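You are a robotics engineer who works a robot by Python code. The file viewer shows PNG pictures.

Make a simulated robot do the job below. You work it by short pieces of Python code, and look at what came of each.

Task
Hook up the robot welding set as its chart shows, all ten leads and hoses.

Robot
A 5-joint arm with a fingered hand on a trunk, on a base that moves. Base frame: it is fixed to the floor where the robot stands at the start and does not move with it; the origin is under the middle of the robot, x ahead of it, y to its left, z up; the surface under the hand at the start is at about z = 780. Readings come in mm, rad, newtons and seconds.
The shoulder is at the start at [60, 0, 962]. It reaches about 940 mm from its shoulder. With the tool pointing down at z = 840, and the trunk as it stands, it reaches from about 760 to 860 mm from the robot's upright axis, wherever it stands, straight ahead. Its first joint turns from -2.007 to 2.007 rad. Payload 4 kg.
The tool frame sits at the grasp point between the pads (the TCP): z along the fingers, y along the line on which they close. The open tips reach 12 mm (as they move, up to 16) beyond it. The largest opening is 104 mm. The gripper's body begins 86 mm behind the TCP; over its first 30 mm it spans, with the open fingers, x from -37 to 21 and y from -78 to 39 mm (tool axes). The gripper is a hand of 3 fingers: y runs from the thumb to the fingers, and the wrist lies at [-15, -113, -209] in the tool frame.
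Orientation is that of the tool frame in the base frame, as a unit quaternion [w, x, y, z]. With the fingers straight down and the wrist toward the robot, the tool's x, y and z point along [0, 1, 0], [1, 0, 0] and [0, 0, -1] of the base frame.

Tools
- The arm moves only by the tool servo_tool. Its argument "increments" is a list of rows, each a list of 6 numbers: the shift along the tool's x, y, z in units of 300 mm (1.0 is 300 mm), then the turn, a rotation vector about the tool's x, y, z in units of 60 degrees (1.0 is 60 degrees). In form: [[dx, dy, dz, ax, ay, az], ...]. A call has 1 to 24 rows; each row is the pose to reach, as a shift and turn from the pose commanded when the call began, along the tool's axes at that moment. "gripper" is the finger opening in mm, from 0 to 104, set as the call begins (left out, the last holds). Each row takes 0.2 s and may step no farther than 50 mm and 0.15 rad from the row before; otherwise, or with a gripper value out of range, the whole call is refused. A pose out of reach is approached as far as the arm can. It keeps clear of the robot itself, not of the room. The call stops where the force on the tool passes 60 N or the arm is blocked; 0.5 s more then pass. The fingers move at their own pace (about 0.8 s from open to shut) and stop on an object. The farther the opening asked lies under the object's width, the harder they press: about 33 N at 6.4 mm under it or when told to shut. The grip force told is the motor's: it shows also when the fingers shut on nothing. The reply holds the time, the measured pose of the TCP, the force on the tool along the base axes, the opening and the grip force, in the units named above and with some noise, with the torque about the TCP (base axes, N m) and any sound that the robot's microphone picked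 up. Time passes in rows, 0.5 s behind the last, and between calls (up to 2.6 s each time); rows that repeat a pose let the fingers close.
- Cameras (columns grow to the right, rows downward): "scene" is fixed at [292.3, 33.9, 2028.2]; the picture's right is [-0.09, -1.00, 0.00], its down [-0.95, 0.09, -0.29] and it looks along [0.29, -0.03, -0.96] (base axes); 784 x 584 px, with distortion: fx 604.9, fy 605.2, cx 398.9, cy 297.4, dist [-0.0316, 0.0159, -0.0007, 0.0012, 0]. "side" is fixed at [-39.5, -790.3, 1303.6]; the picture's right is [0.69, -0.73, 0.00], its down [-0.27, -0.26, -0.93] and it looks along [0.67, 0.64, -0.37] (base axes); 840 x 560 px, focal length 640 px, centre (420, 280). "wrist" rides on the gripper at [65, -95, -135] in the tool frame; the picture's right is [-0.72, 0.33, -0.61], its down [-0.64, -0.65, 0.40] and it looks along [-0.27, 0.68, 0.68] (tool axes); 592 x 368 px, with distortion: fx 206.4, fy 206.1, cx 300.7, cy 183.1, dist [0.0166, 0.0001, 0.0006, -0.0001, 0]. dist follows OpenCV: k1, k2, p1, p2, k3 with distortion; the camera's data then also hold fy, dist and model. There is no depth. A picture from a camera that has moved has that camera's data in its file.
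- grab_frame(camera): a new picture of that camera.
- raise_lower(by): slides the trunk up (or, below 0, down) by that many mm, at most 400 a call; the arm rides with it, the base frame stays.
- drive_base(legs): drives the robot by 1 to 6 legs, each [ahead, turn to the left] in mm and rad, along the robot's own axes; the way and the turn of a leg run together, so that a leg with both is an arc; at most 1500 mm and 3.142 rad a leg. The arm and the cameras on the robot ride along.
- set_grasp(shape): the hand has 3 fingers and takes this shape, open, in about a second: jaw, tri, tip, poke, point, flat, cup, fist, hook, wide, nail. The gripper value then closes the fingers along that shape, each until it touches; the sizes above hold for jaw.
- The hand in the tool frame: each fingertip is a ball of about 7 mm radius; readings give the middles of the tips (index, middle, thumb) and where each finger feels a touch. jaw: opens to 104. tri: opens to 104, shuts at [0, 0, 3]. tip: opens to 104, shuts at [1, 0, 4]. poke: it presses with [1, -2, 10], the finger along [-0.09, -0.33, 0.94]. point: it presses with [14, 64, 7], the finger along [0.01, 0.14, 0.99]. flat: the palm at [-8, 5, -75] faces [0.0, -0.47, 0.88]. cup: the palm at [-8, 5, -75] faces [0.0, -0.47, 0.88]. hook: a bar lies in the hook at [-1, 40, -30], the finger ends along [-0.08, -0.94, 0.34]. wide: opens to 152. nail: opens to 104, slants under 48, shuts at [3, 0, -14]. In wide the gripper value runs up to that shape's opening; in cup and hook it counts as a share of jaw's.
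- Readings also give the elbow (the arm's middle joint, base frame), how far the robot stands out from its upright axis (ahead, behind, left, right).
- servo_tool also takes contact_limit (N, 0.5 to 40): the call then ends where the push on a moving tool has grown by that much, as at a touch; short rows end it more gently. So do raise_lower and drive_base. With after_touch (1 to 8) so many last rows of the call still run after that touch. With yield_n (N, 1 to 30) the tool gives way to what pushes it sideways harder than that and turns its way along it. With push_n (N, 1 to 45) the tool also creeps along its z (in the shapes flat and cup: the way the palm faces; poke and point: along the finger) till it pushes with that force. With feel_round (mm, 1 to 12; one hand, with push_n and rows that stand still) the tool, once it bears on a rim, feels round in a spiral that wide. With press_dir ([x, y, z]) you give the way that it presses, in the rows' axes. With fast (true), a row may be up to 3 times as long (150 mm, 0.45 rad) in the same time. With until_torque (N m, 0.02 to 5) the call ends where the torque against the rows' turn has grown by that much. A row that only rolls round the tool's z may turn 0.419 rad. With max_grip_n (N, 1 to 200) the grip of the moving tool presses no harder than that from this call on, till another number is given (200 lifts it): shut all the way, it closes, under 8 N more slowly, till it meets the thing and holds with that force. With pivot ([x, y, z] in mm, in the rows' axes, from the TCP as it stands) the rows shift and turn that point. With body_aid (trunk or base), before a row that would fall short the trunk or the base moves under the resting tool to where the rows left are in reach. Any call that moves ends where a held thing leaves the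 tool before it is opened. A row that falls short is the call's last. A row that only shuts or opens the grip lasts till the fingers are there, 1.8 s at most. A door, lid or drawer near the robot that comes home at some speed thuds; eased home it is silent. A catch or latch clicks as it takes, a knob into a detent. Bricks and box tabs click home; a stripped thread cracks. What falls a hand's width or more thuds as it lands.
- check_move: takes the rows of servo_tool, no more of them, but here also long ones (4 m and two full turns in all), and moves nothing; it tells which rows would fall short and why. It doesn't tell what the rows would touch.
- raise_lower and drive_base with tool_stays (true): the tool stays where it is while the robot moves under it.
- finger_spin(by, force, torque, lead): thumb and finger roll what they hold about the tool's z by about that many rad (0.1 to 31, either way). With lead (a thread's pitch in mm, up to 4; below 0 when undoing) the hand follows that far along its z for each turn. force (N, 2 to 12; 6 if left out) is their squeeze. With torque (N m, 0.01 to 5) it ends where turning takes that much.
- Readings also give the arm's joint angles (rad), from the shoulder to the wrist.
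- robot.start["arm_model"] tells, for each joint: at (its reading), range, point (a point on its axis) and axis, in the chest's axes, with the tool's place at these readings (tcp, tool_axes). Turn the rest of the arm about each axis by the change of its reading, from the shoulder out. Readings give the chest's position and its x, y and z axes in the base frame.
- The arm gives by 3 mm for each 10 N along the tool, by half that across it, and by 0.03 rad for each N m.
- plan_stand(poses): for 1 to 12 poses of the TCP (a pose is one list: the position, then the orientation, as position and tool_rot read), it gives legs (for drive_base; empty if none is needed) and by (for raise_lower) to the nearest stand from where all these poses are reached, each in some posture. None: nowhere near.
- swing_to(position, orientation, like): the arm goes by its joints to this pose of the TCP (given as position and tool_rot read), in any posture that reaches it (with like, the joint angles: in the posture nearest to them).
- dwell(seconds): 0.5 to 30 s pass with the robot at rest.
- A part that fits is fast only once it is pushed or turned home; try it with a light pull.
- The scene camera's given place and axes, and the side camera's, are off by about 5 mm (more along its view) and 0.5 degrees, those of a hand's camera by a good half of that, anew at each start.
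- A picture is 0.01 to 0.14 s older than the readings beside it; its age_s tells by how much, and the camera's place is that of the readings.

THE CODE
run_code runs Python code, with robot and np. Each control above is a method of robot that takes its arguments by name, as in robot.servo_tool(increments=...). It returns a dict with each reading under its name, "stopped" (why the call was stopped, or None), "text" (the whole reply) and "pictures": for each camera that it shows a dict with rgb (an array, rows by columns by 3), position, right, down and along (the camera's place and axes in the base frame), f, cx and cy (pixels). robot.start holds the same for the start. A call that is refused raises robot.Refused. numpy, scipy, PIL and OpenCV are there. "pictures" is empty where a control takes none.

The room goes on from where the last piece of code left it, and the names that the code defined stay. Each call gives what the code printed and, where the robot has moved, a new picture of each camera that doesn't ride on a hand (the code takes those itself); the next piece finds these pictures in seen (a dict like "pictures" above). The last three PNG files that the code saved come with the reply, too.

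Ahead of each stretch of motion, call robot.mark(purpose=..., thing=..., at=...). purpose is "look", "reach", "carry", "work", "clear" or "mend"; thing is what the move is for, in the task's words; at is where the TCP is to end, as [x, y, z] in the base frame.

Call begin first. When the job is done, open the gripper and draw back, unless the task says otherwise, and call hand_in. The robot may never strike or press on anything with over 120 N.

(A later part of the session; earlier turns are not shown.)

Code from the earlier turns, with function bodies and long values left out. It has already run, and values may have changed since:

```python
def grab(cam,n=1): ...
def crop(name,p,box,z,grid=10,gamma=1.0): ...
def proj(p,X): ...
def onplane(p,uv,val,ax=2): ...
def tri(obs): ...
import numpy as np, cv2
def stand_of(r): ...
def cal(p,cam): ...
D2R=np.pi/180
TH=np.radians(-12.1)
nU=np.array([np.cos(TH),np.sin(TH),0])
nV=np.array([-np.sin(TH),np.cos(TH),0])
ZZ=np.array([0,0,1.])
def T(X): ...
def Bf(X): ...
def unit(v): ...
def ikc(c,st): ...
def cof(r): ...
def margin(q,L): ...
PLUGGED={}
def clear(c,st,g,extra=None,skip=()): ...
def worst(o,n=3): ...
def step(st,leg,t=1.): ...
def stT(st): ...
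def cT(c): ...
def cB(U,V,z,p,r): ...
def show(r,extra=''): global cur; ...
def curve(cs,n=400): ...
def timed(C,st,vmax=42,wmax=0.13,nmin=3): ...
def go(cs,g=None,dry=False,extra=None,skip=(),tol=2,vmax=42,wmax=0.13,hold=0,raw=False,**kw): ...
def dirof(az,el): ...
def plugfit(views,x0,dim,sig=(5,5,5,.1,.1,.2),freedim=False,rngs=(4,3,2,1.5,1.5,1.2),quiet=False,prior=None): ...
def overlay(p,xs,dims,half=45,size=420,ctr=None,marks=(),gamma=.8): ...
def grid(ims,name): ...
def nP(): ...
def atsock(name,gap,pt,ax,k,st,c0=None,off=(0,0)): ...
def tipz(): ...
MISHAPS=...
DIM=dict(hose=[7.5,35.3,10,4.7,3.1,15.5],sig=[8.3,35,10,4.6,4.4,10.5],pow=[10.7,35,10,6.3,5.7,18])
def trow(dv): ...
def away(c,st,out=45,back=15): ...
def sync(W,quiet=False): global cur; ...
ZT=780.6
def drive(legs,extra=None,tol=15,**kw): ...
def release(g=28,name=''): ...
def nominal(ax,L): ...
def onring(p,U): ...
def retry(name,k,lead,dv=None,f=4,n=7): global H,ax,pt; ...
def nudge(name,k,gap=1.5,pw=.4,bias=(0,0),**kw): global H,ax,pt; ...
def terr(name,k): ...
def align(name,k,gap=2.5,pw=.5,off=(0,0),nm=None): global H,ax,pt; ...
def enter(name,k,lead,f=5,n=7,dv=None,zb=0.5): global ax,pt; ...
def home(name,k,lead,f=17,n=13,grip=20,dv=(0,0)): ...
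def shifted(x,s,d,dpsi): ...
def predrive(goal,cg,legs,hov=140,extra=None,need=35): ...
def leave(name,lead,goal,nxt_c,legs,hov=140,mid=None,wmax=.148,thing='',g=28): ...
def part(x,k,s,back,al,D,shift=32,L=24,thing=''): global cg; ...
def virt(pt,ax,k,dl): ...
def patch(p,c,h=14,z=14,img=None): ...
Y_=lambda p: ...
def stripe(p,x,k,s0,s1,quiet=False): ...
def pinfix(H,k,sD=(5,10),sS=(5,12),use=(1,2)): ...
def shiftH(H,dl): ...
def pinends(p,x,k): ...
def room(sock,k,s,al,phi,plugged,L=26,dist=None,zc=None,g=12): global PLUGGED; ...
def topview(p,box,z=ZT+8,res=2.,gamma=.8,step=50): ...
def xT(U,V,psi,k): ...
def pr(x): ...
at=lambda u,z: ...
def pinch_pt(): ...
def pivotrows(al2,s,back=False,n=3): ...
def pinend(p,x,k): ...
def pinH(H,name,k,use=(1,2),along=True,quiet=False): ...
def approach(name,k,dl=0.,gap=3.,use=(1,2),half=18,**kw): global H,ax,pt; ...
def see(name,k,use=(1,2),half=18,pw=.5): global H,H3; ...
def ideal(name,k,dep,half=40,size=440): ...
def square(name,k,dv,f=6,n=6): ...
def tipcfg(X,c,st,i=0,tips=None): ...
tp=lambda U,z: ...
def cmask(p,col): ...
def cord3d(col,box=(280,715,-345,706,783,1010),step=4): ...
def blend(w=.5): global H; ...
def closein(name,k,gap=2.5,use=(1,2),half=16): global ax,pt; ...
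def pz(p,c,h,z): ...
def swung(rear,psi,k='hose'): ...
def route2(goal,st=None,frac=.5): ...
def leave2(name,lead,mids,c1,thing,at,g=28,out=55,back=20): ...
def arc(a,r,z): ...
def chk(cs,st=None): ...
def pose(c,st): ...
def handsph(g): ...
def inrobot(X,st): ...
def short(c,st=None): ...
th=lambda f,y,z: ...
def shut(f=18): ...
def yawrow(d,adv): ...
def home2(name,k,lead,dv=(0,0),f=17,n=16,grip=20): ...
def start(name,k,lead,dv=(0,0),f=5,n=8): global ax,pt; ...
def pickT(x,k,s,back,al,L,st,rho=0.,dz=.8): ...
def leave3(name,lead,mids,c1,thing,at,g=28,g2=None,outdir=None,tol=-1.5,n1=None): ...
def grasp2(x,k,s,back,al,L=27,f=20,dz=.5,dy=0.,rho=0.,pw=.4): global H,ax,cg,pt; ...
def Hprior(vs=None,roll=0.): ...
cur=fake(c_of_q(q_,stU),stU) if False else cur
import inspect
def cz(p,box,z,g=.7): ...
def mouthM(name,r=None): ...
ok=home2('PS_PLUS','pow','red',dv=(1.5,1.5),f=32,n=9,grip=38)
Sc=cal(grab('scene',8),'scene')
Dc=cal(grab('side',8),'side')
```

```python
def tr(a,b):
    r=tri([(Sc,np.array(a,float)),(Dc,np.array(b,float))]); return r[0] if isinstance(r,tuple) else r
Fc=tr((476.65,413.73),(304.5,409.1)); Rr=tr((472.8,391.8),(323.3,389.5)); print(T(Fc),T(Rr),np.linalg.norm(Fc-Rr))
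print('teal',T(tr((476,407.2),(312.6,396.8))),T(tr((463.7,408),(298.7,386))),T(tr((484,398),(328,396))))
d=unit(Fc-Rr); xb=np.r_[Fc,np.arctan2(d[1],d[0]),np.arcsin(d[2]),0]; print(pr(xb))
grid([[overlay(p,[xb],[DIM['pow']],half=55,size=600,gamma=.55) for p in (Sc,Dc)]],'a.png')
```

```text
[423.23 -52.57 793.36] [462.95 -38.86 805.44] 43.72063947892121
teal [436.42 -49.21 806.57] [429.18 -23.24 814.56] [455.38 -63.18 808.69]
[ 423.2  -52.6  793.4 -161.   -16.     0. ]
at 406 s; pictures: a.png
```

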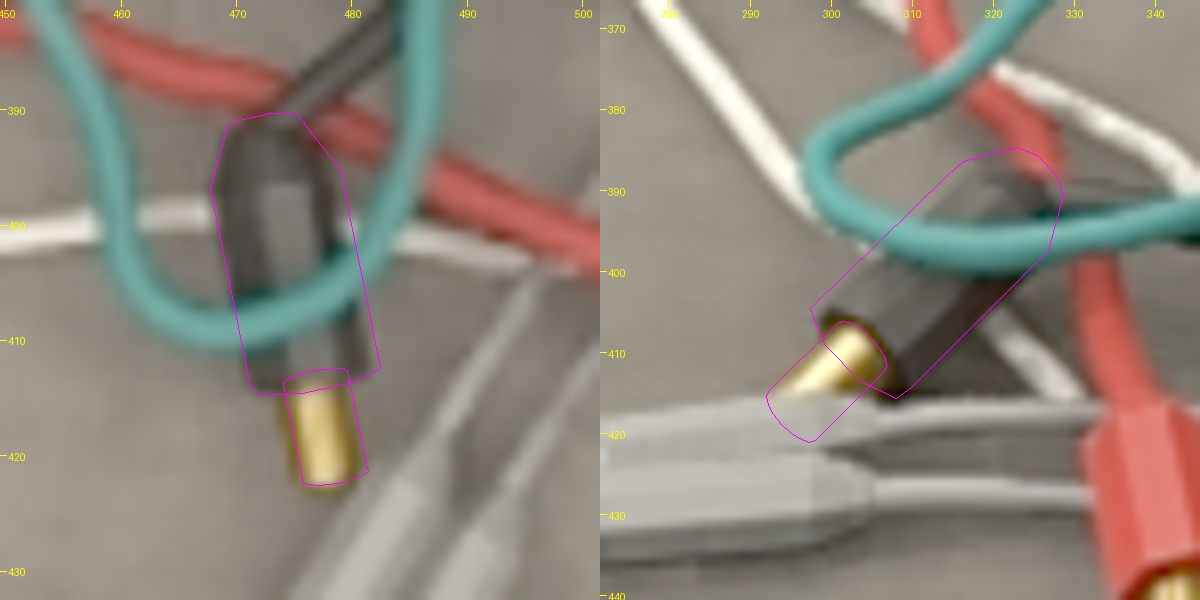

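```python
PLUGGED['PS_PLUS']='red'
for L in (14,18,22,26):
    for al in (20,30,40,50):
        print(L,room('PS_MINUS','pow',1,al,8,[],L=L,dist=690,zc=1056,g=12))
hs=handsph(35); print(type(hs),np.shape(hs) if not isinstance(hs,tuple) else [np.shape(h) for h in hs]); print(np.round(hs,1) if not isinstance(hs,tuple) else [np.round(h,1) for h in hs])
```

```text
14 ('phi 8 al 20 reach 547 marg 0.83', [('PS', 5.6), ('WF', 8.9), ('PS_PLUS', 19.3)], [('PS', 5.6)])
14 ('phi 8 al 30 reach 515 marg 0.77', [('PS', 6.1), ('WF', 13.9), ('PS_PLUS', 20.7)], [('PS', 6.1)])
14 ('phi 8 al 40 reach 486 marg 0.74', [('PS', 6.1), ('WF', 17.9), ('PS_PLUS', 22.9)], [('PS', 6.2)])
14 ('phi 8 al 50 reach 461 marg 0.64', [('PS', 5.9), ('WF', 22.1), ('PS_PLUS', 26.0)], [('PS', 5.9)])
18 ('phi 8 al 20 reach 543 marg 0.82', [('PS', 9.6), ('WF', 12.9), ('PS_PLUS', 19.3)], [('PS', 9.6)])
18 ('phi 8 al 30 reach 511 marg 0.76', [('PS', 10.1), ('WF', 17.9), ('PS_PLUS', 20.7)], [('PS', 10.1)])
18 ('phi 8 al 40 reach 482 marg 0.73', [('PS', 10.1), ('WF', 21.4), ('PS_PLUS', 22.9)], [('PS', 10.2)])
18 ('phi 8 al 50 reach 457 marg 0.63', [('PS', 9.9), ('WF', 25.4), ('PS_PLUS', 26.0)], [('PS', 9.9)])
22 ('phi 8 al 20 reach 539 marg 0.81', [('PS', 13.6), ('WF', 16.9), ('PS_PLUS', 19.3)], [('PS', 13.6)])
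22 ('phi 8 al 30 reach 507 marg 0.75', [('PS', 14.1), ('PS_PLUS', 20.7), ('WF', 21.5)], [('PS', 14.1)])
22 ('phi 8 al 40 reach 478 marg 0.72', [('PS', 14.1), ('PS_PLUS', 22.9), ('WF', 25.0)], [('PS', 14.2)])
22 ('phi 8 al 50 reach 453 marg 0.62', [('PS', 13.9), ('PS_PLUS', 26.1), ('WF', 28.8)], [('PS', 13.9)])
26 ('phi 8 al 20 reach 535 marg 0.80', [('PS', 16.0), ('PS_PLUS', 19.2), ('WF', 20.9)], [('PS', 16.0)])
26 ('phi 8 al 30 reach 503 marg 0.74', [('PS', 18.1), ('PS_PLUS', 20.7), ('WF', 25.3)], [('PS', 18.1)])
26 ('phi 8 al 40 reach 474 marg 0.70', [('PS', 18.1), ('PS_PLUS', 22.9), ('WF', 28.7)], [('PS', 18.2)])
26 ('phi 8 al 50 reach 449 marg 0.61', [('PS', 17.9), ('PS_PLUS', 26.1), ('WF', 31.7)], [('PS', 17.9)])
<class 'numpy.ndarray'> (50, 4)
[[   1.8   24.5  -14.6    7. ]
 [  -8.8   -4.4  -48.     7. ]
 [   1.6  -25.   -14.7    7. ]
 [   2.    32.5  -17.     7.5]
 [   2.5   38.   -19.     7.5]
 [   3.    43.5  -21.     7.5]
 [   3.    43.5  -21.     8. ]
 [   5.5   44.4  -32.5    8. ]
 [   8.    45.2  -44.     8. ]
 [   8.    45.2  -44.     9. ]
 [   9.3   39.2  -56.     9. ]
 [  10.7   33.1  -68.     9. ]
 [  12.    27.   -80.     9. ]
 [   1.5  -32.5  -17.     8.5]
 [   1.2  -39.5  -18.     8.5]
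 [   1.   -46.5  -19.     8.5]
 [   1.   -46.5  -19.    10. ]
 [   0.7  -47.8  -31.7   10. ]
 [   0.3  -49.2  -44.3   10. ]
 [   0.   -50.5  -57.    10. ]
 [   0.   -50.5  -57.    14. ]
 [   0.   -39.2  -72.5   14. ]
 [   0.   -28.   -88.    14. ]
 [  -6.     3.   -31.     7.5]
 [ -10.    17.5  -29.5    7.5]
 [ -14.    32.   -28.     7.5]
 [ -14.    32.   -28.     9. ]
 [ -16.    31.   -44.7    9. ]
 [ -18.    30.   -61.3    9. ]
 [ -20.    29.   -78.     9. ]
 [ -17.    18.   -90.    21. ]
 [ -17.     1.   -98.    21. ]
 [ -17.   -16.  -106.    21. ]
 [ -17.   -33.  -114.    21. ]
 [ -17.   -50.  -122.    21. ]
 [   2.    18.   -90.    21. ]
 [   2.     1.   -98.    21. ]
 [   2.   -16.  -106.    21. ]
 [   2.   -33.  -114.    21. ]
 [   2.   -50.  -122.    21. ]
 [ -15.   -68.  -148.    38. ]
 [ -15.   -79.  -163.    38. ]
 [ -15.   -90.  -178.    38. ]
 [ -15.  -113.  -209.    45. ]
 [  66.5  -99.5 -139.5   12. ]
 [  70.5 -109.5 -149.5   13. ]
 [  58.  -104.  -150.     7. ]
 [  45.3 -102.7 -158.3    7. ]
 [  32.7 -101.3 -166.7    7. ]
 [  20.  -100.  -175.     7. ]]
at 406 s; pictures: none, as the robot has not moved
```

```python
st=stand_of(cur); legs=[[130.,14*D2R]]; goal=step(st,legs[0]); print(stT(goal))
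def tipc(X,psi,al,st,s=1,back=True):
    xx=np.r_[X,psi,0,0]; c,e=pickT(xx,'pow',s,back,al,0.,st)[:2]
    for _ in range(4): c[:3]=X-ikc(c,st)[1]@np.array([1.,0,4])
    return c,e
Xp=xb[:3]+dirof(xb[3],xb[4])*7; print(T(Xp))
for al in (20,25,30,35):
    c,e=tipc(Xp,xb[3],al,goal); q,R,re=ikc(c,goal)[:3]; print(al,cT(c),'mis %.1f'%np.degrees(e),round(re),round(margin(q,re),2),'x',np.degrees(np.arctan2(*T(R[:,0])[1::-1])).round(1),'mid',T(c[:3]+R@[-6,3,-31]),T(c[:3]+R@[-14,32,-28]))
for psi in (205,212,220):
    xx=xT(362,20,psi,'pow'); c,e=pickT(xx,'pow',1,True,27,27,goal)[:2]; q,R,re=ikc(c,goal)[:3]; print(psi,cT(c),'mis %.1f'%np.degrees(e),round(re),round(margin(q,re),2),worst(clear(c,goal,35)[0],3))
for al in (15,27):
    a_=np.array([np.cos(al*D2R),0,np.sin(al*D2R)]); p_=np.array([3,-1.5,-15.])+28*a_
    c=atsock('PS_MINUS',-18.3,p_,a_,'pow',goal); q,R,re=ikc(c,goal)[:3]; print(al,cT(c),round(re),round(margin(q,re),2),worst(clear(c,goal,13,skip=('PS_MINUS',))[0],3))
```

```text
[ -15.6   240.12  -76.98 1056.3 ]
[416.87 -54.76 791.42]
20 [ 418.64  -53.27  794.84  131.37 -148.83] mis 20.5 624 0.39 x -139.9 mid [429.12 -40.51 821.92] [415.4  -14.15 816.36]
25 [ 418.98  -53.25  794.63  133.63 -142.23] mis 15.8 635 0.32 x -144.5 mid [432.32 -40.03 820.18] [420.33 -12.96 814.08]
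30 [ 419.32  -53.26  794.39  136.24 -136.19] mis 11.6 647 0.25 x -148.5 mid [435.4  -39.89 818.23] [424.88 -12.33 811.63]
35 [ 419.62  -53.3   794.13  139.14 -130.68] mis 8.0 659 0.16 x -152.1 mid [438.27 -40.02 816.08] [428.95 -12.13 809.03]
205 [ 382.46   28.15  777.27  134.64 -139.75] mis 16.9 575 0.53 [('tips', 3.5), ('table', 4.0), ('RB_BUS', 118.7)]
212 [ 380.91   31.02  777.27  134.64 -139.75] mis 10.2 572 0.53 [('tips', 3.5), ('table', 4.0), ('RB_BUS', 122.3)]
220 [ 378.71   34.05  777.27  134.64 -139.75] mis 2.6 569 0.54 [('tips', 3.5), ('table', 4.0), ('WF_AIR', 125.5)]
15 [696.08 370.77 973.38  77.74 112.72] 661 0.31 [('PS', 13.4), ('PS_PLUS', 19.5), ('WF', 20.3)]
27 [699.24 371.4  974.54  68.09 121.69] 622 0.38 [('PS', 19.9), ('PS_PLUS', 21.7), ('WF', 26.3)]
at 406 s; pictures: none, as the robot has not moved
```

```python
cpin,e=tipc(Xp,xb[3],24,goal)
c1=cB(585,375,1050,84,88)
leave3('PS_PLUS','red',[],c1,'black lead, free plug',cpin,g=27,outdir=ZZ*.8-nP()*.6)
drive(legs)
```

```text
t 406.4 stop None c [707.44 422.07 975.8   74.96 124.51] st [ -27.13  367.48  -91.09 1056.4 ] F [-1.72 -2.    2.6 ] g 29.5 0.1 
    touch : [None, [-9.6, 7.6, -27.5], None]
    joints allow a turn about the tool's z of : [0.0, 0.0]
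rows 8 clear [('PS', 12.1), ('PS_ROBOT', 29.6), ('WF', 58.5), ('WC_BACK', 115.9)] margin 0.23
t 408.5 stop None c [ 585.58  377.02 1049.1    84.26   88.09] st [ -25.87  368.26  -91.09 1056.1 ] F [-0.36 -0.69  0.7 ] g 27.9 0.0 
    joints allow a turn about the tool's z of : [0.175, -0.175]
   err [ 0.58  2.02 -0.9   0.26  0.09]
drive [[130.0, 0.24]] -> [ -12.52  239.27  -77.09 1056.1 ] legs clear 457 maxU -13 [('PS_PLUS', 87.8), ('PS', 103.5), ('PS_ROBOT', 117.5)] tcp [[579.0, 396.0, 1049.0]]
t 410.2 stop None c [ 581.02  393.53 1048.4    84.44   87.96] st [ -12.54  238.37  -76.99 1058.  ] F [ 0.29 -1.37 -0.6 ] g 27.9 0.0
at 410 s; pictures: scene, side
```

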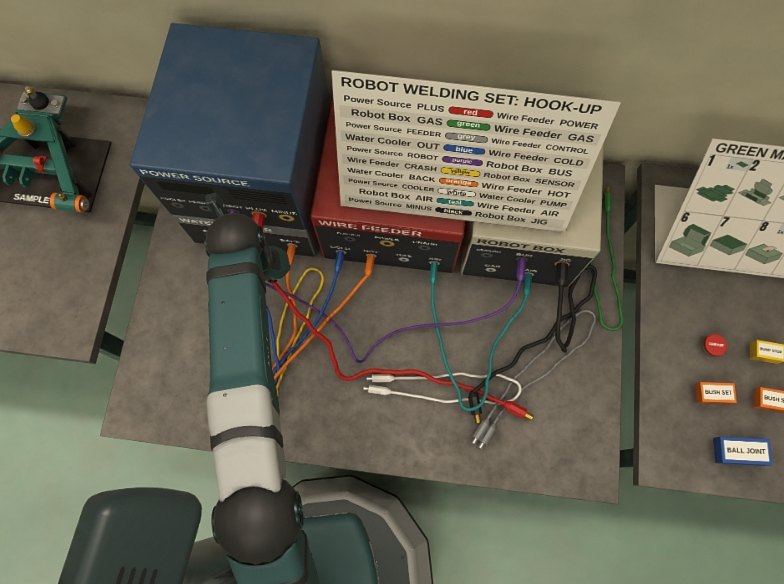

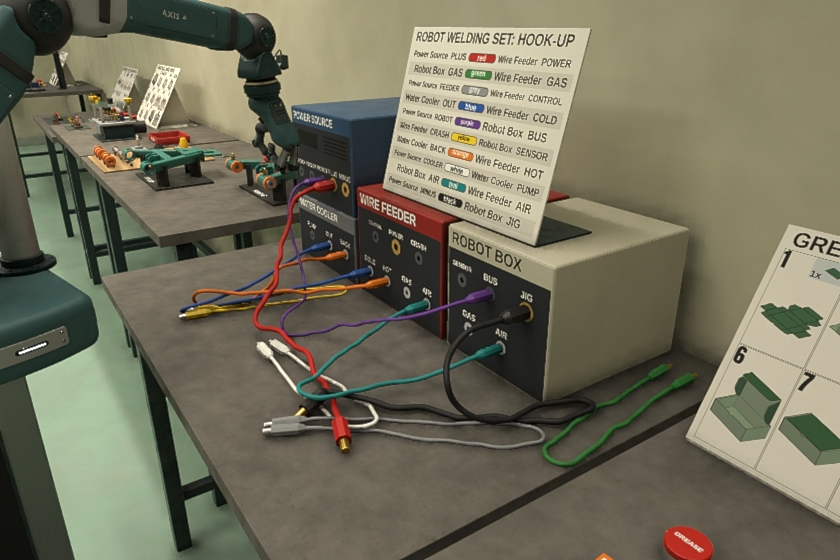

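```python
st=stand_of(cur); cpin,e=tipc(Xp,xb[3],24,st); print(cT(cpin),np.degrees(e))
fwb=dirof(xb[3],0); hov=cpin+np.r_[ZZ*50+fwb*10,0,0]
ws=[cB(530,270,1030,98,15),cB(470,120,975,115,-70),cB(425,-10,905,129,-128),hov]
go(ws,dry=True,wmax=.148,g=22); print(short(cpin))
show(robot.set_grasp(shape='tip'))
go(ws,wmax=.148,g=22); print(cur['fingertips'])
Sc=cal(grab('scene',6),'scene'); Dc=cal(grab('side',6),'side'); W=grab('wrist',4); sync(W); Wc=cal(W,'wrist')
grid([[overlay(p,[xb],[DIM['pow']],half=75,size=520,gamma=.6) for p in (Wc,Dc,Sc)]],'a.png')
```

```text
[ 418.91  -53.25  794.67  133.15 -143.51] 16.690255574954325
rows 26 clear [('tips', 71.1), ('table', 71.7), ('PS_PLUS', 90.8), ('PS', 94.9)] margin 0.31
(513.0, False)
t 411.1 stop None c [ 580.95  393.83 1048.4    84.44   87.99] st [ -12.54  238.37  -76.88 1058.  ] F [ 0.36 -0.23  0.  ] g 92.0 0.1 
rows 26 clear [('tips', 53.8), ('table', 61.4), ('PS_PLUS', 81.9), ('PS', 94.9)] margin 0.31
t 414.3 stop None c [ 499.61  197.92 1004.4   106.44  -27.12] st [ -12.94  238.28  -76.99 1058.  ] F [ 0.16 -0.27 -0.5 ] g 22.3 0.1 
    joints allow a turn about the tool's z of : [0.0, 0.0]
t 417.3 stop None c [ 407.87  -60.14  841.9   133.28 -144.28] st [ -12.52  238.27  -76.99 1058.  ] F [-0.61 -0.03  0.5 ] g 22.3 0.1 
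    joints allow a turn about the tool's z of : [0.0, 0.0]
   err [-1.59 -3.63 -2.77  0.13 -0.78]
[[0.4, 17.6, 4.3], [-9.3, -4.4, -46.4], [-0.4, -19.2, 2.8]]
  sync [ 1.25  0.53 -0.02]
at 417 s; pictures: scene, side, a.png
```

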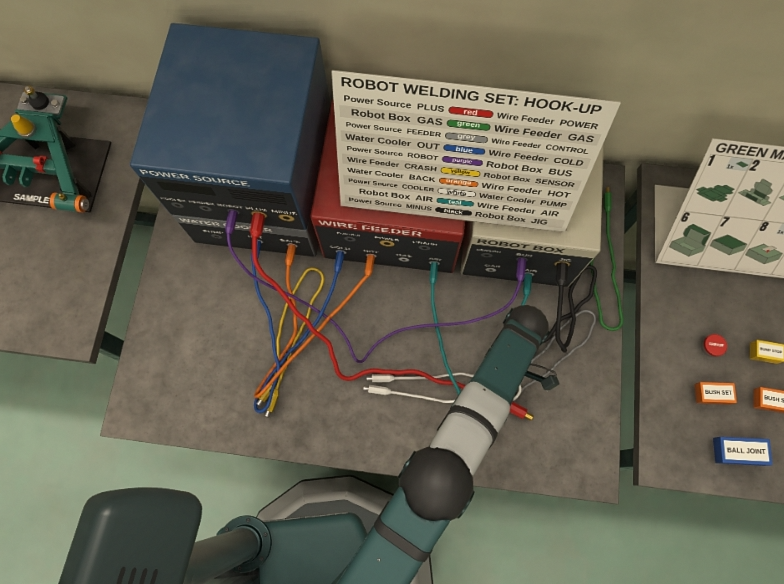

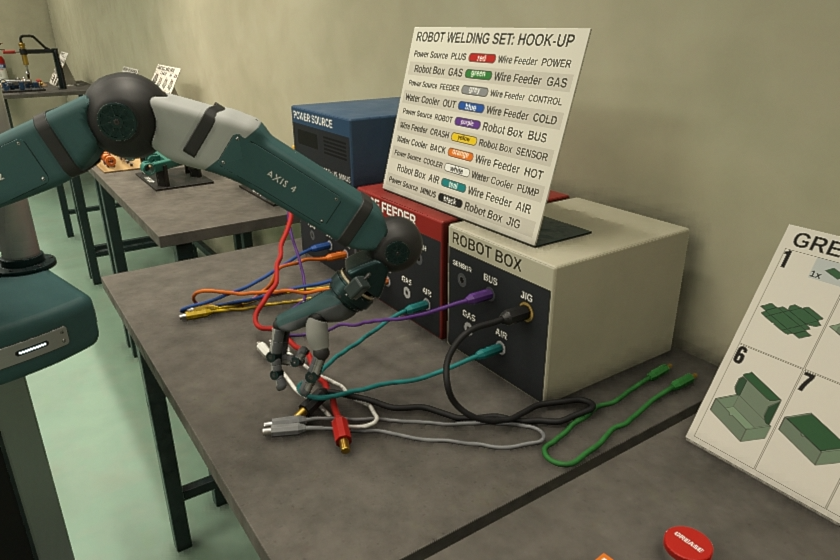

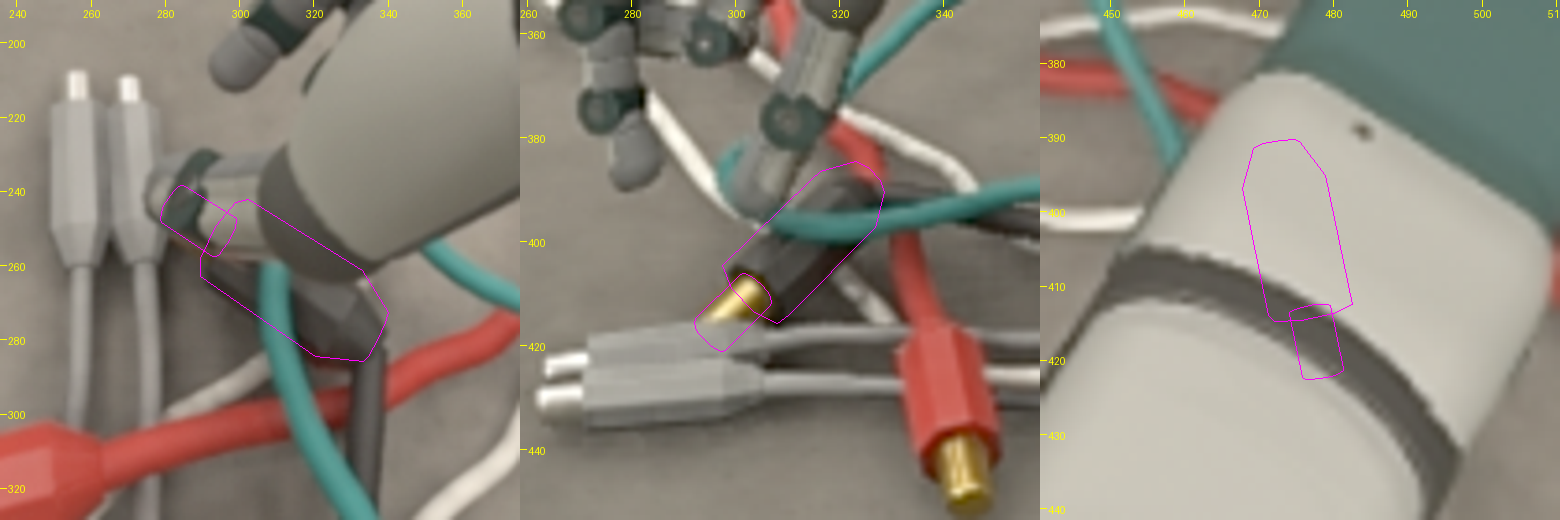

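```python
st=stand_of(cur); Xp=xb[:3]+dirof(xb[3],xb[4])*11.5; Xp[2]=789.8
cpin,e=tipc(Xp,xb[3],24,st); R=ikc(cpin,st)[1]; cpin[:3]+=R@np.array([1.,0.8,.4])+R[:,1]*1.0
print(cT(cpin),short(cpin))
robot.mark(purpose='reach',thing='black lead: pin of its free plug, under the teal hose',at=cpin[:3].tolist())
go([cpin+np.r_[ZZ*h+fwb*f_,0,0] for h,f_ in((36,9),(20,7),(8,3),(2,.5),(0,0))],raw=True,tol=-20); print(tipz(),cur['ft_force'])
Dc=cal(grab('side',6),'side'); W=grab('wrist',4); sync(W); Wc=cal(W,'wrist'); print(tipz())
grid([[overlay(p,[xb],[DIM['pow']],half=50,size=620,gamma=.6) for p in (Wc,Dc)]],'a.png')
```

```text
[ 412.91  -53.85  793.09  133.15 -143.51] (0.0, False)
rows 5 clear [('tips', 2.2), ('table', 9.8), ('RB_BUS', 64.2), ('RB_JIG', 95.9)] margin 0.34
t 418.8 stop None c [ 413.57  -51.45  793.9   133.14 -143.18] st [ -12.66  238.44  -76.99 1058.  ] F [ 0.27 -1.27  4.2 ] g 22.8 0.1 
    touch : [None, None, [4.5, -17.9, 6.7]]
    joints allow a turn about the tool's z of : [0.0, 0.0]
   err [ 0.67  2.4   0.81 -0.01  0.33]
[ 9.5  11.11] [0.0, -1.3, 4.2]
  sync [-0.    0.18 -0.92]
[ 8.52 10.26]
at 419 s; pictures: scene, side, a.png
```

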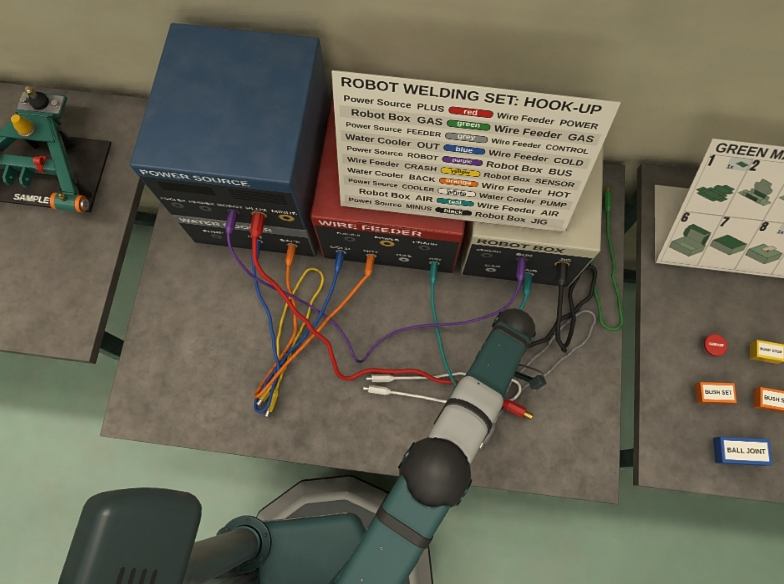

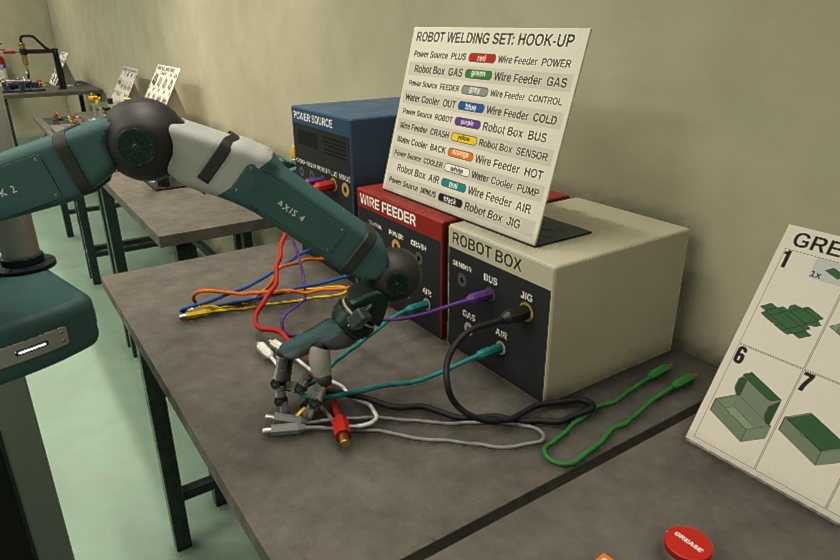

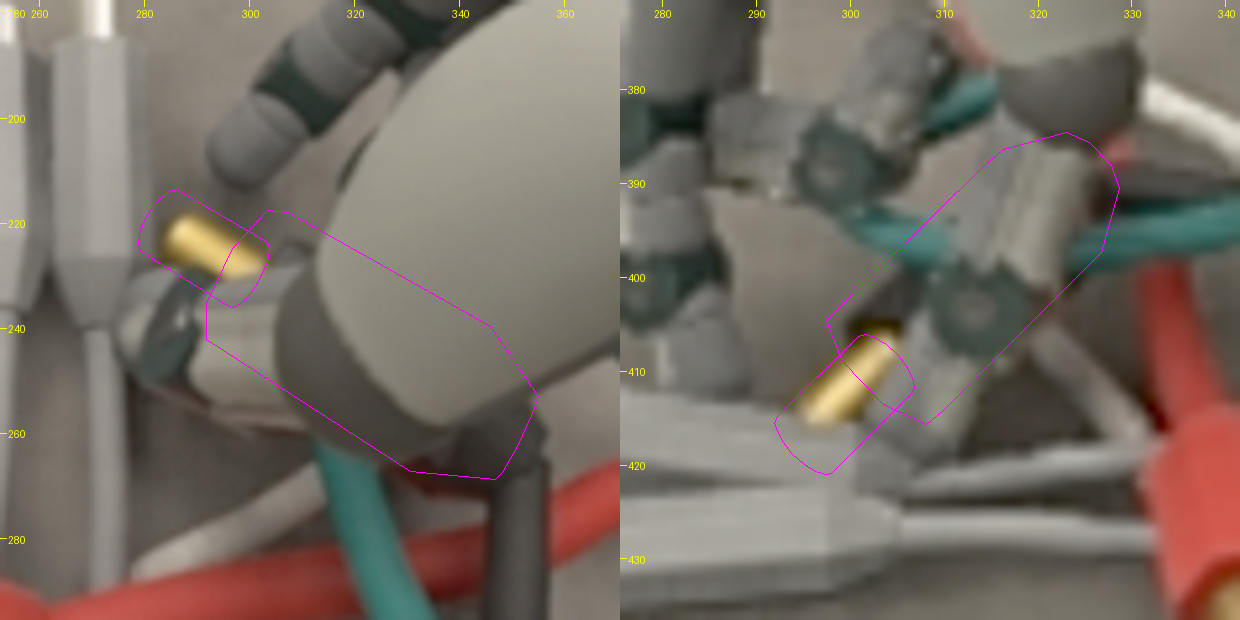

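```python
show(robot.servo_tool(increments=[trow(-fwb*3+ZZ*.3)]*2,gripper=0,max_grip_n=14)); 
if cur['finger_force']<3 or cur['gripper_width']>13: show(robot.servo_tool(increments=[[0]*6],gripper=0,max_grip_n=14))
print(cur['fingertips'],tipz())
Dc=cal(grab('side',6),'side'); W=grab('wrist',4); sync(W); Wc=cal(W,'wrist'); print(tipz())
grid([[overlay(p,[],[],ctr=xb[:3],half=50,size=620,gamma=.6) for p in (Wc,Dc)]],'a.png')
```

```text
t 419.8 stop None c [ 415.29  -52.31  793.3   133.23 -143.23] st [ -12.54  238.37  -76.99 1058.  ] F [-0.06 -0.22  0.4 ] g 6.8 7.9 
    touch : [[-0.5, 5.3, 4.5], None, [-2.2, -8.4, 3.4]]
    joints allow a turn about the tool's z of : [0.0, 0.0]
[[1.2, 8.8, 3.4], [-8.8, -3.6, -49.3], [0.1, -13.3, 2.4]] [10.09 10.56]
  sync [0.4  0.77 0.09]
[10.15 10.7 ]
at 420 s; pictures: scene, side, a.png
```

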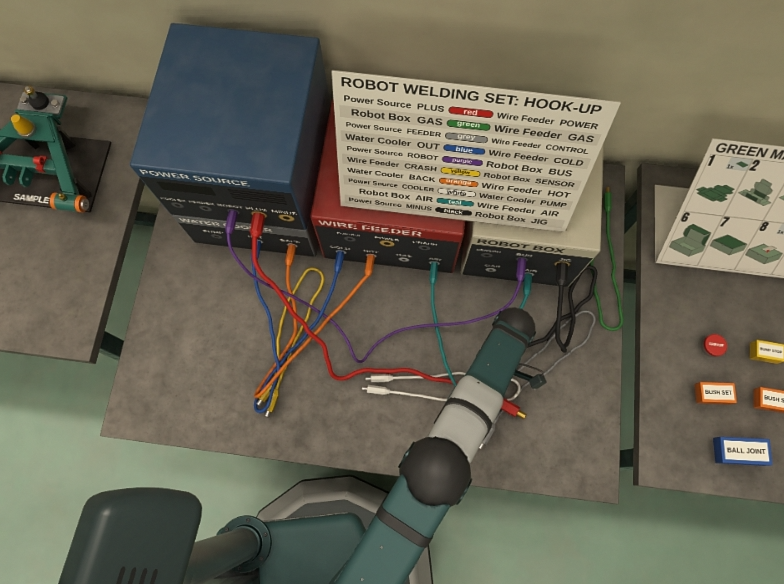

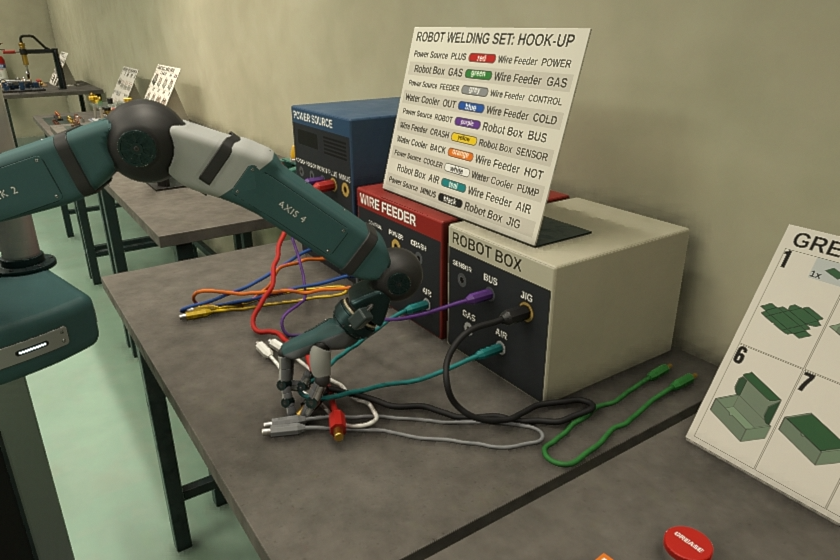

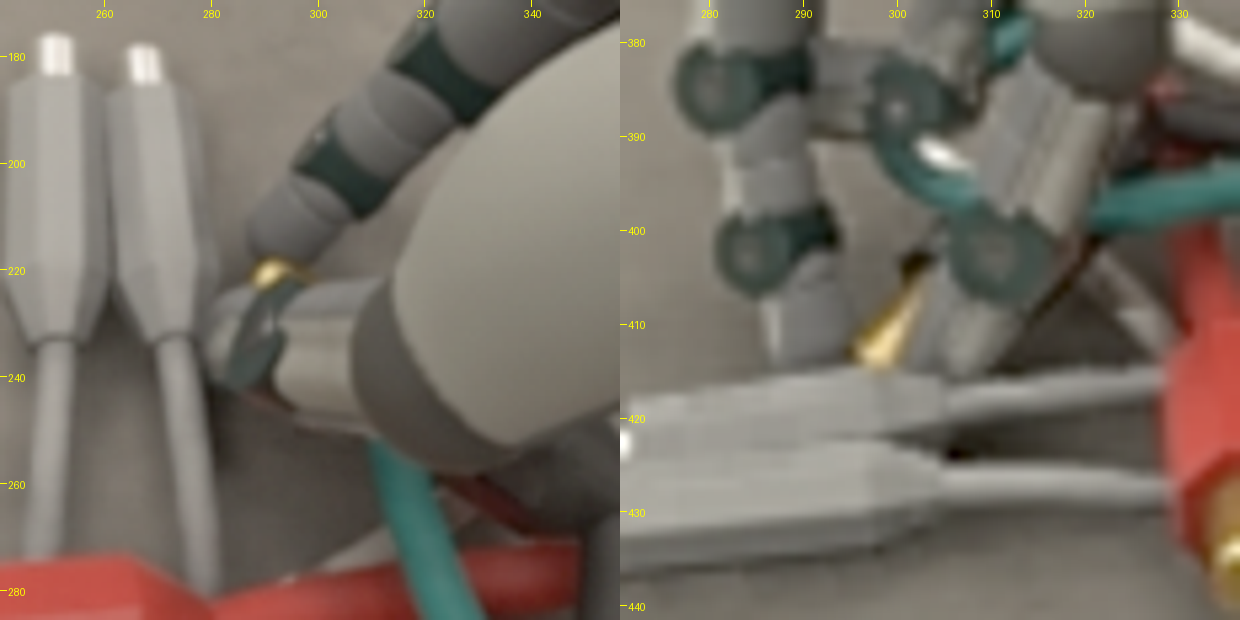

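```python
c0=cof(cur); D=Bf([-66,72,0]); 
robot.mark(purpose='carry',thing='black plug: draw it out from under the teal hose onto free table',at=(c0[:3]+D).tolist())
ts=(.03,.09,.18,.3,.44,.58,.72,.84,.93,.98,1.); hs=(1,2,3,3,3,3,3,3,2,1.5,1)
go([c0+np.r_[D*t+ZZ*h,0,0] for t,h in zip(ts,hs)],raw=True,tol=-20); print(cur['fingertips'],tipz())
Sc=cal(grab('scene',6),'scene'); Dc=cal(grab('side',6),'side'); W=grab('wrist',4); sync(W); Wc=cal(W,'wrist')
grid([[overlay(p,[],[],ctr=np.array(cur['position'])+nU*25,half=80,size=520,gamma=.6) for p in (Wc,Dc,Sc)]],'a.png')
```

```text
rows 11 clear [('tips', 3.5), ('table', 11.1), ('RB_BUS', 65.1), ('RB_JIG', 99.8)] margin 0.38
t 421.3 stop stopped in row 5: the held thing left the tool; the commanded pose is now the measured one c [ 405.62  -40.58  794.5   133.25 -143.05] st [ -13.14  238.75  -76.99 1056.6 ] F [ 0.49  0.1  -0.6 ] g 0.0 5.7 
    joints allow a turn about the tool's z of : [0.0, 0.0]
    stopped in row 5 : the held thing left the tool; the commanded pose is now the measured one
   err [ 55.92 -61.04   0.11   0.23   0.19]
[[1.4, 4.7, 4.6], [-9.4, -3.8, -49.0], [-1.1, -6.6, 3.3]] [10.28 10.45]
  sync [-0.05  0.72  0.87]
at 421 s; pictures: scene, side, a.png
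```

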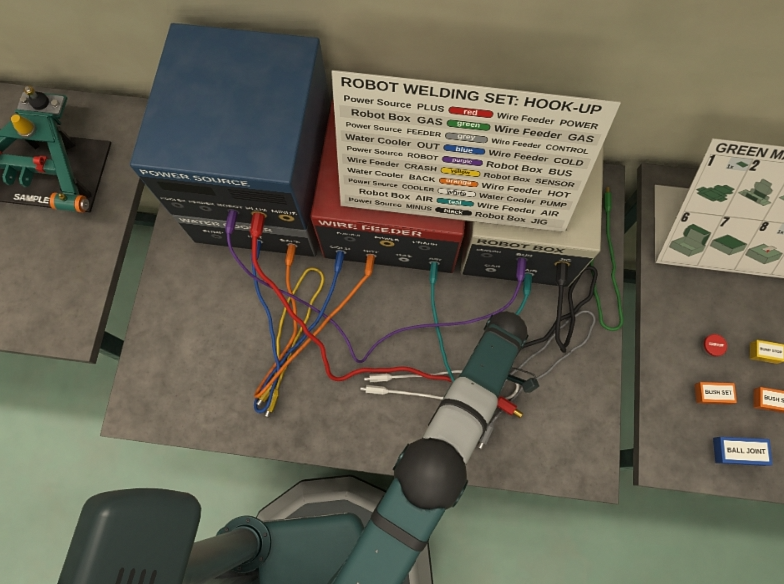

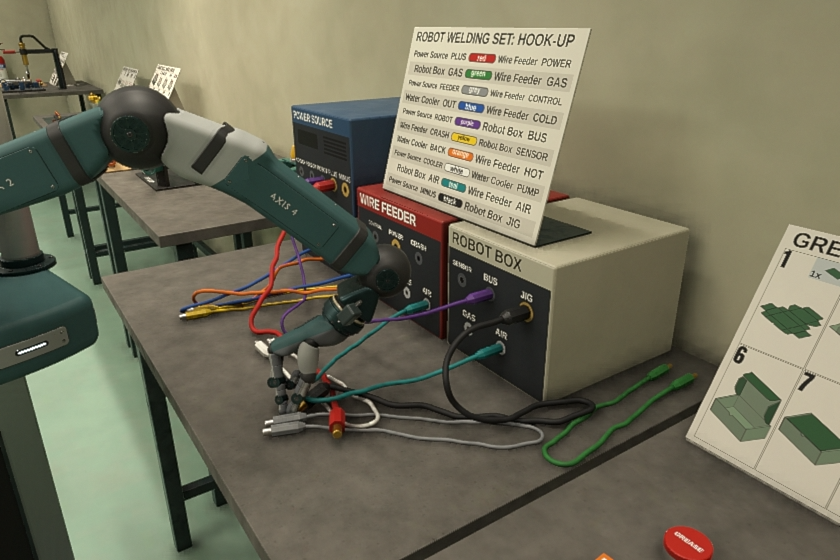

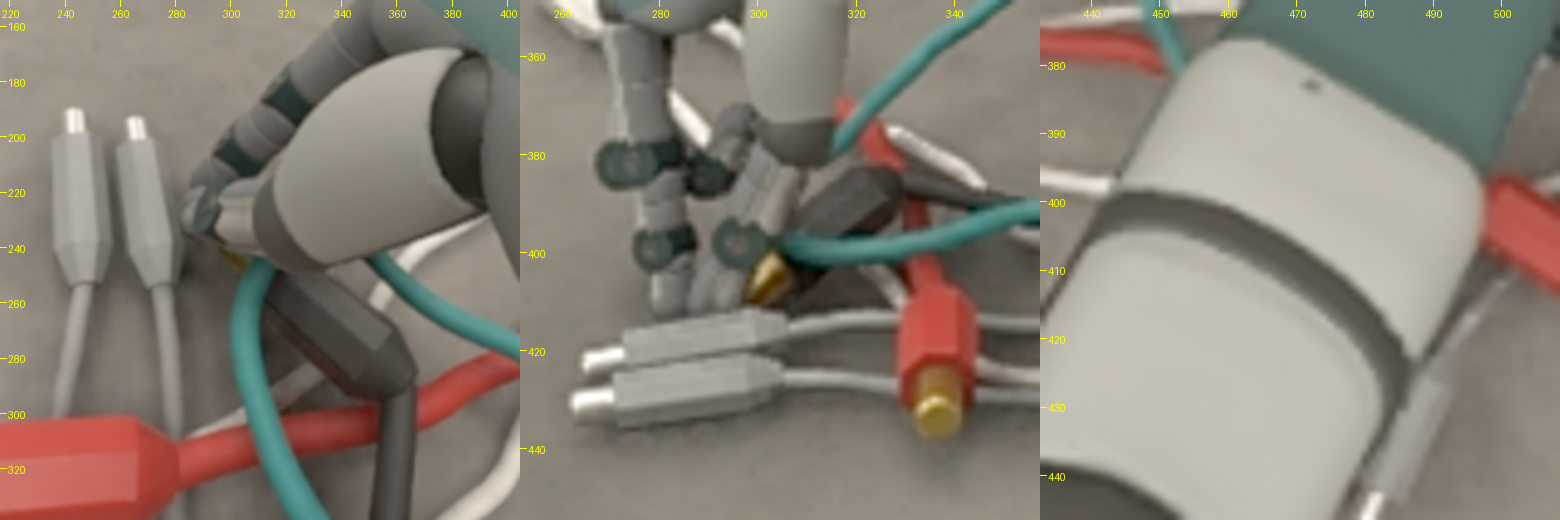

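```python
MISHAPS.append('fingertip pinch slid off the black plug pin while drawing it along the table (nothing fell)')
Dc=cal(grab('side',10),'side'); W=grab('wrist',8); sync(W); Wc=cal(W,'wrist')
grid([[cz(Wc,(270,200,430,360),5,.55),cz(Dc,(280,360,360,440),10,.55)]],'a.png')
```

```text
sync [0. 0. 0.]
at 421 s; pictures: a.png
```

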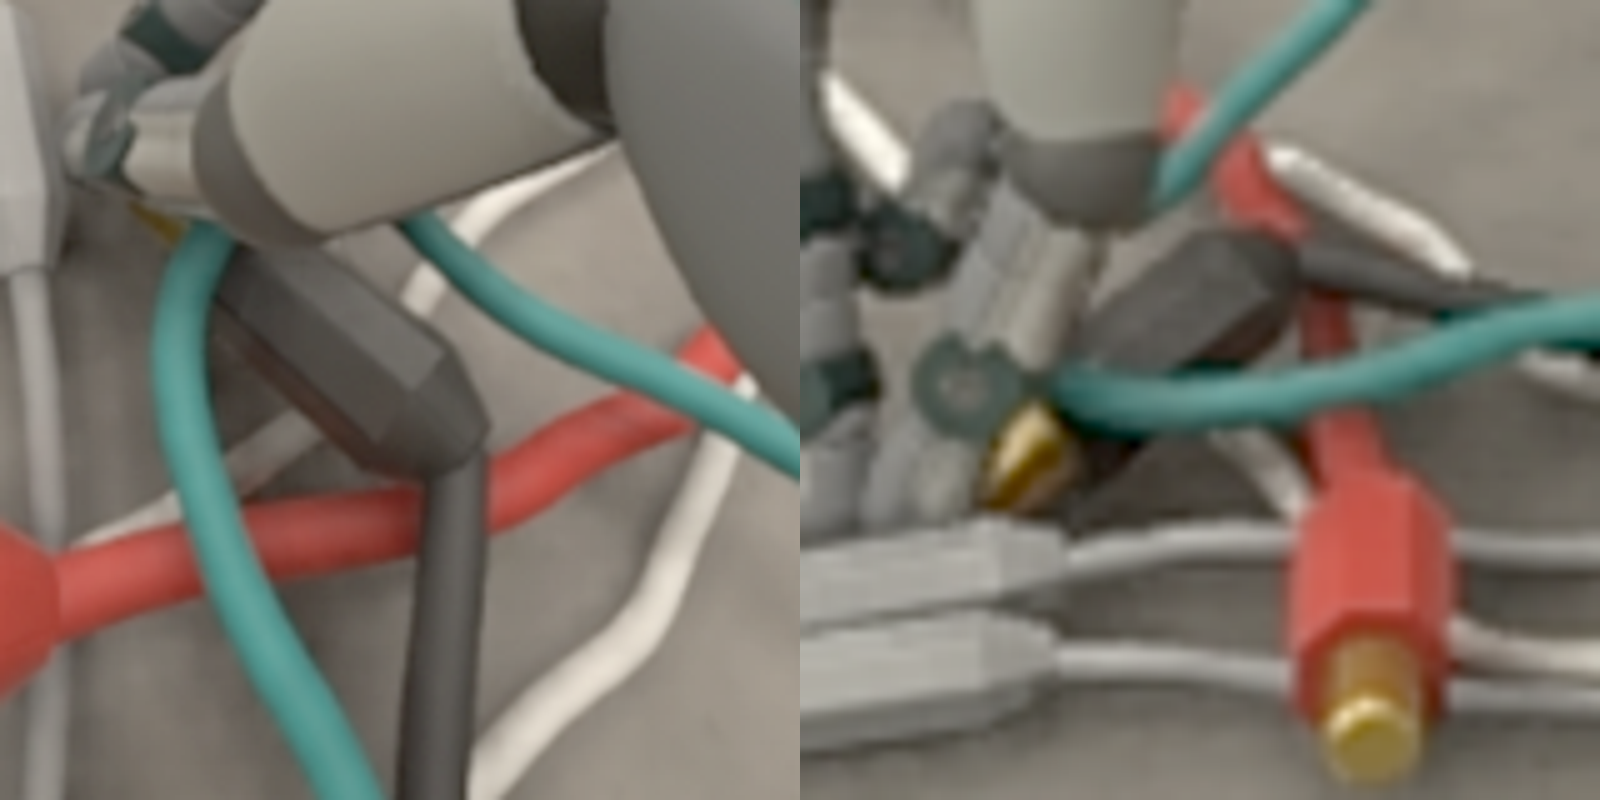

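```python
def tw(a,b):
    r=tri([(Wc,np.array(a,float)),(Dc,np.array(b,float))]); return r[0] if isinstance(r,tuple) else r
Rr=tw((363.0,288.5),(328.3,385.8)); print(T(Rr))
Tp=onplane(Dc,np.array((300.5,408.5)),ZT+6.5); print(T(Tp),np.linalg.norm(Tp-Rr))
d=unit(Tp-Rr); x0=np.r_[Rr+d*46.4,np.arctan2(d[1],d[0]),np.arcsin(d[2]),0]; print(pr(x0))
xb=plugfit([(Wc,cur),(Dc,cur)],x0,DIM['pow'],sig=(2,2,2,.05,.05,.3),rngs=(2,1.5,1.2,1.2)); print(pr(xb))
grid([[overlay(p,[x0],[DIM['pow']],half=55,size=520,gamma=.55) for p in (Wc,Dc)],[overlay(p,[xb],[DIM['pow']],half=55,size=520,gamma=.55) for p in (Wc,Dc)]],'a.png')
# teal and red centre lines from the wrist and side views
def line3(wpts,spts):
    sp=np.array(spts,float); s_=np.concatenate([np.linspace(sp[i],sp[i+1],30) for i in range(len(sp)-1)]); out=[]
    for w in wpts:
        best=None
        for z in np.arange(783,850,.5):
            X=onplane(Wc,np.array(w,float),z); dd=np.linalg.norm(s_-proj(Dc,X[None])[0],axis=1).min()
            if best is None or dd<best[0]: best=(dd,X)
        out.append(np.r_[T(best[1]),best[0]])
    return np.array(out).round(1)
w_=lambda X,Y:(270+X/5-.5,200+Y/5-.5); s_=lambda X,Y:(280+(X-800)/10-.5,360+Y/10-.5)
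print(line3([w_(210,245),w_(180,320),w_(190,450),w_(230,570),w_(300,700)],[s_(1040,380),s_(1100,402),s_(1200,403),s_(1300,392),s_(1400,372),s_(1500,335),s_(1600,315)]))
print(line3([w_(420,230),w_(500,300),w_(600,350),w_(750,420)],[s_(1100,260),s_(1165,195),s_(1230,110),s_(1350,5)]))
print(line3([w_(80,600),w_(250,545),w_(400,520),w_(520,490),w_(600,430)],[s_(1365,490),s_(1330,380),s_(1320,300),s_(1280,220),s_(1230,160),s_(1180,100)]))
```

```text
[476.28 -25.85 800.1 ]
[423.97 -38.95 787.1 ] 55.46654950226311
[ 432.5  -36.8  789.2 -165.9  -13.6    0. ]
  fit face [432.15 -38.14 793.05] az -169.4 el -13.6 roll 8 n [82, 43] med 0.89 sd [0.21 0.37 0.53] [0.8 1.1] 
[ 432.1  -38.1  793.  -169.4  -13.6    8.1]
[[434.4 -44.5 802.    0. ]
 [441.8 -56.  804.    0.2]
 [456.3 -64.6 805.    0.1]
 [469.9 -67.6 804.5   0.1]
 [484.7 -67.9 804.5   0.1]]
[[449.1 -13.5 805.5   1.8]
 [463.8 -15.5 813.5   0. ]
 [475.6 -14.6 823.    0.1]
 [494.5   5.5 815.5   0. ]]
[[462.7 -83.2 796.    2.4]
 [469.9 -56.7 786.5   0. ]
 [479.8 -32.7 783.    0.8]
 [487.1 -12.4 784.    0.1]
 [487.2   1.8 791.5   0.1]]
at 421 s; pictures: a.png
```

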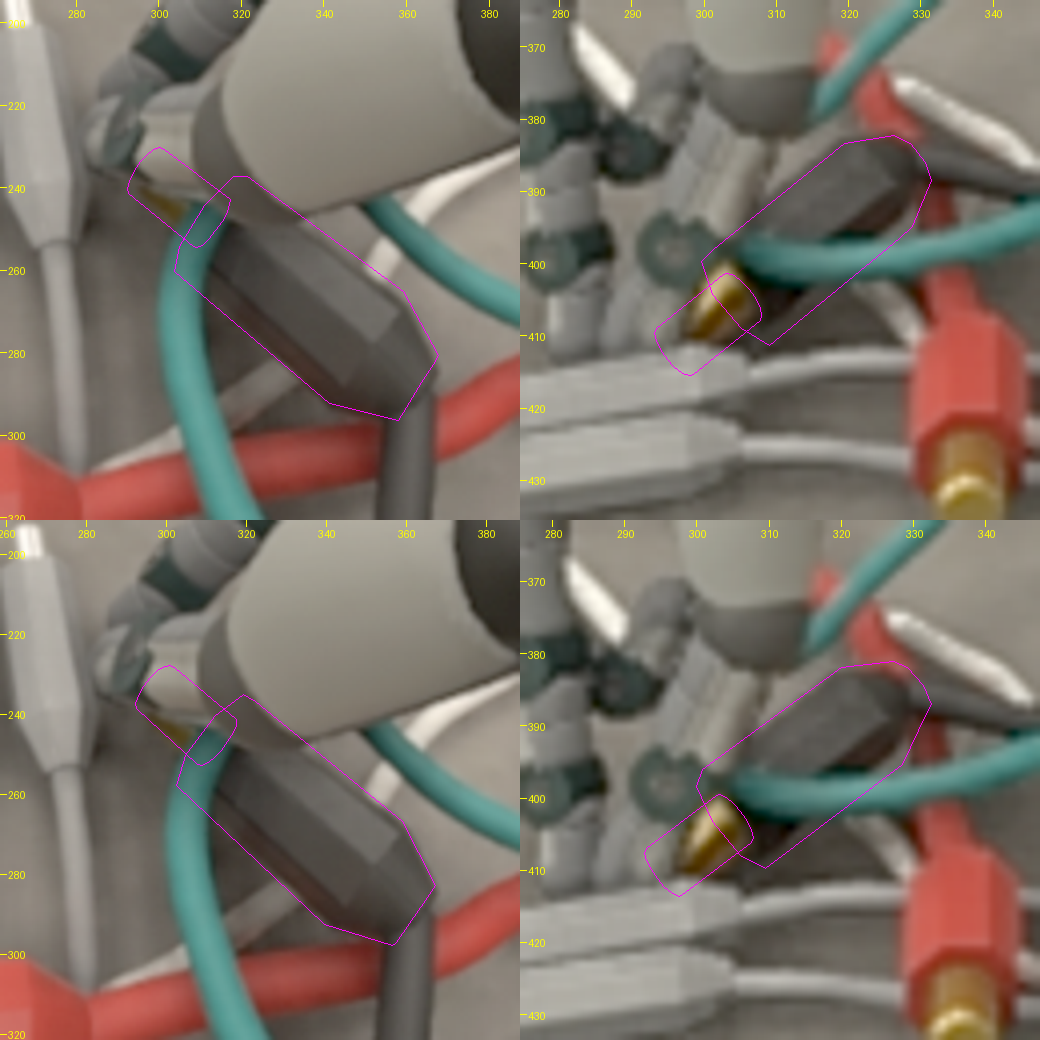

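```python
st=stand_of(cur); c0=cof(cur)
def tipat(U,V,z,al=24):
    X=Bf([U,V,z]); c,e=tipc(X,(205*D2R+TH),al,st); c[:3]+=ikc(c,st)[1]@np.array([.7,1.,.4]); return c
cb=tipat(460,-32,798.5)
robot.mark(purpose='mend',thing='black plug: take it by its body inside the teal loop',at=cb[:3].tolist())
W1=[c0+np.r_[ZZ*12-nU*4+nV*3,0,0],c0+np.r_[ZZ*40+nV*4,0,0],tipat(455,-33,852),tipat(495,-30,845),tipat(502,-30,822)]
C=list(timed(curve([c0]+W1),st,26,.13))
C2=[tipat(497,-30,813),tipat(485,-30.5,811.5),tipat(472,-31,811),tipat(463,-31.7,808),tipat(460,-32,802),cb]
print([short(c)[0] for c in (W1[-1],cb)])
go(C[:2],raw=True,tol=-20) if False else None
go(C+C2,raw=True,tol=-20,dry=True)
print([cT(c)[:3] for c in C])
```

```text
[0.0, 0.0]
rows 14 clear [('tips', 10.8), ('table', 18.4), ('RB', 25.3), ('RB_BUS', 45.5)] margin -0.01
[array([403.35, -37.89, 805.13]), array([404.61, -36.18, 825.29]), array([423.12, -34.2 , 841.96]), array([447.06, -31.97, 850.45]), array([472.33, -29.85, 852.15]), array([492.79, -28.44, 842.87]), array([500.58, -28.11, 830.77]), array([502.6 , -28.09, 825.17])]
at 421 s; pictures: scene, side
```

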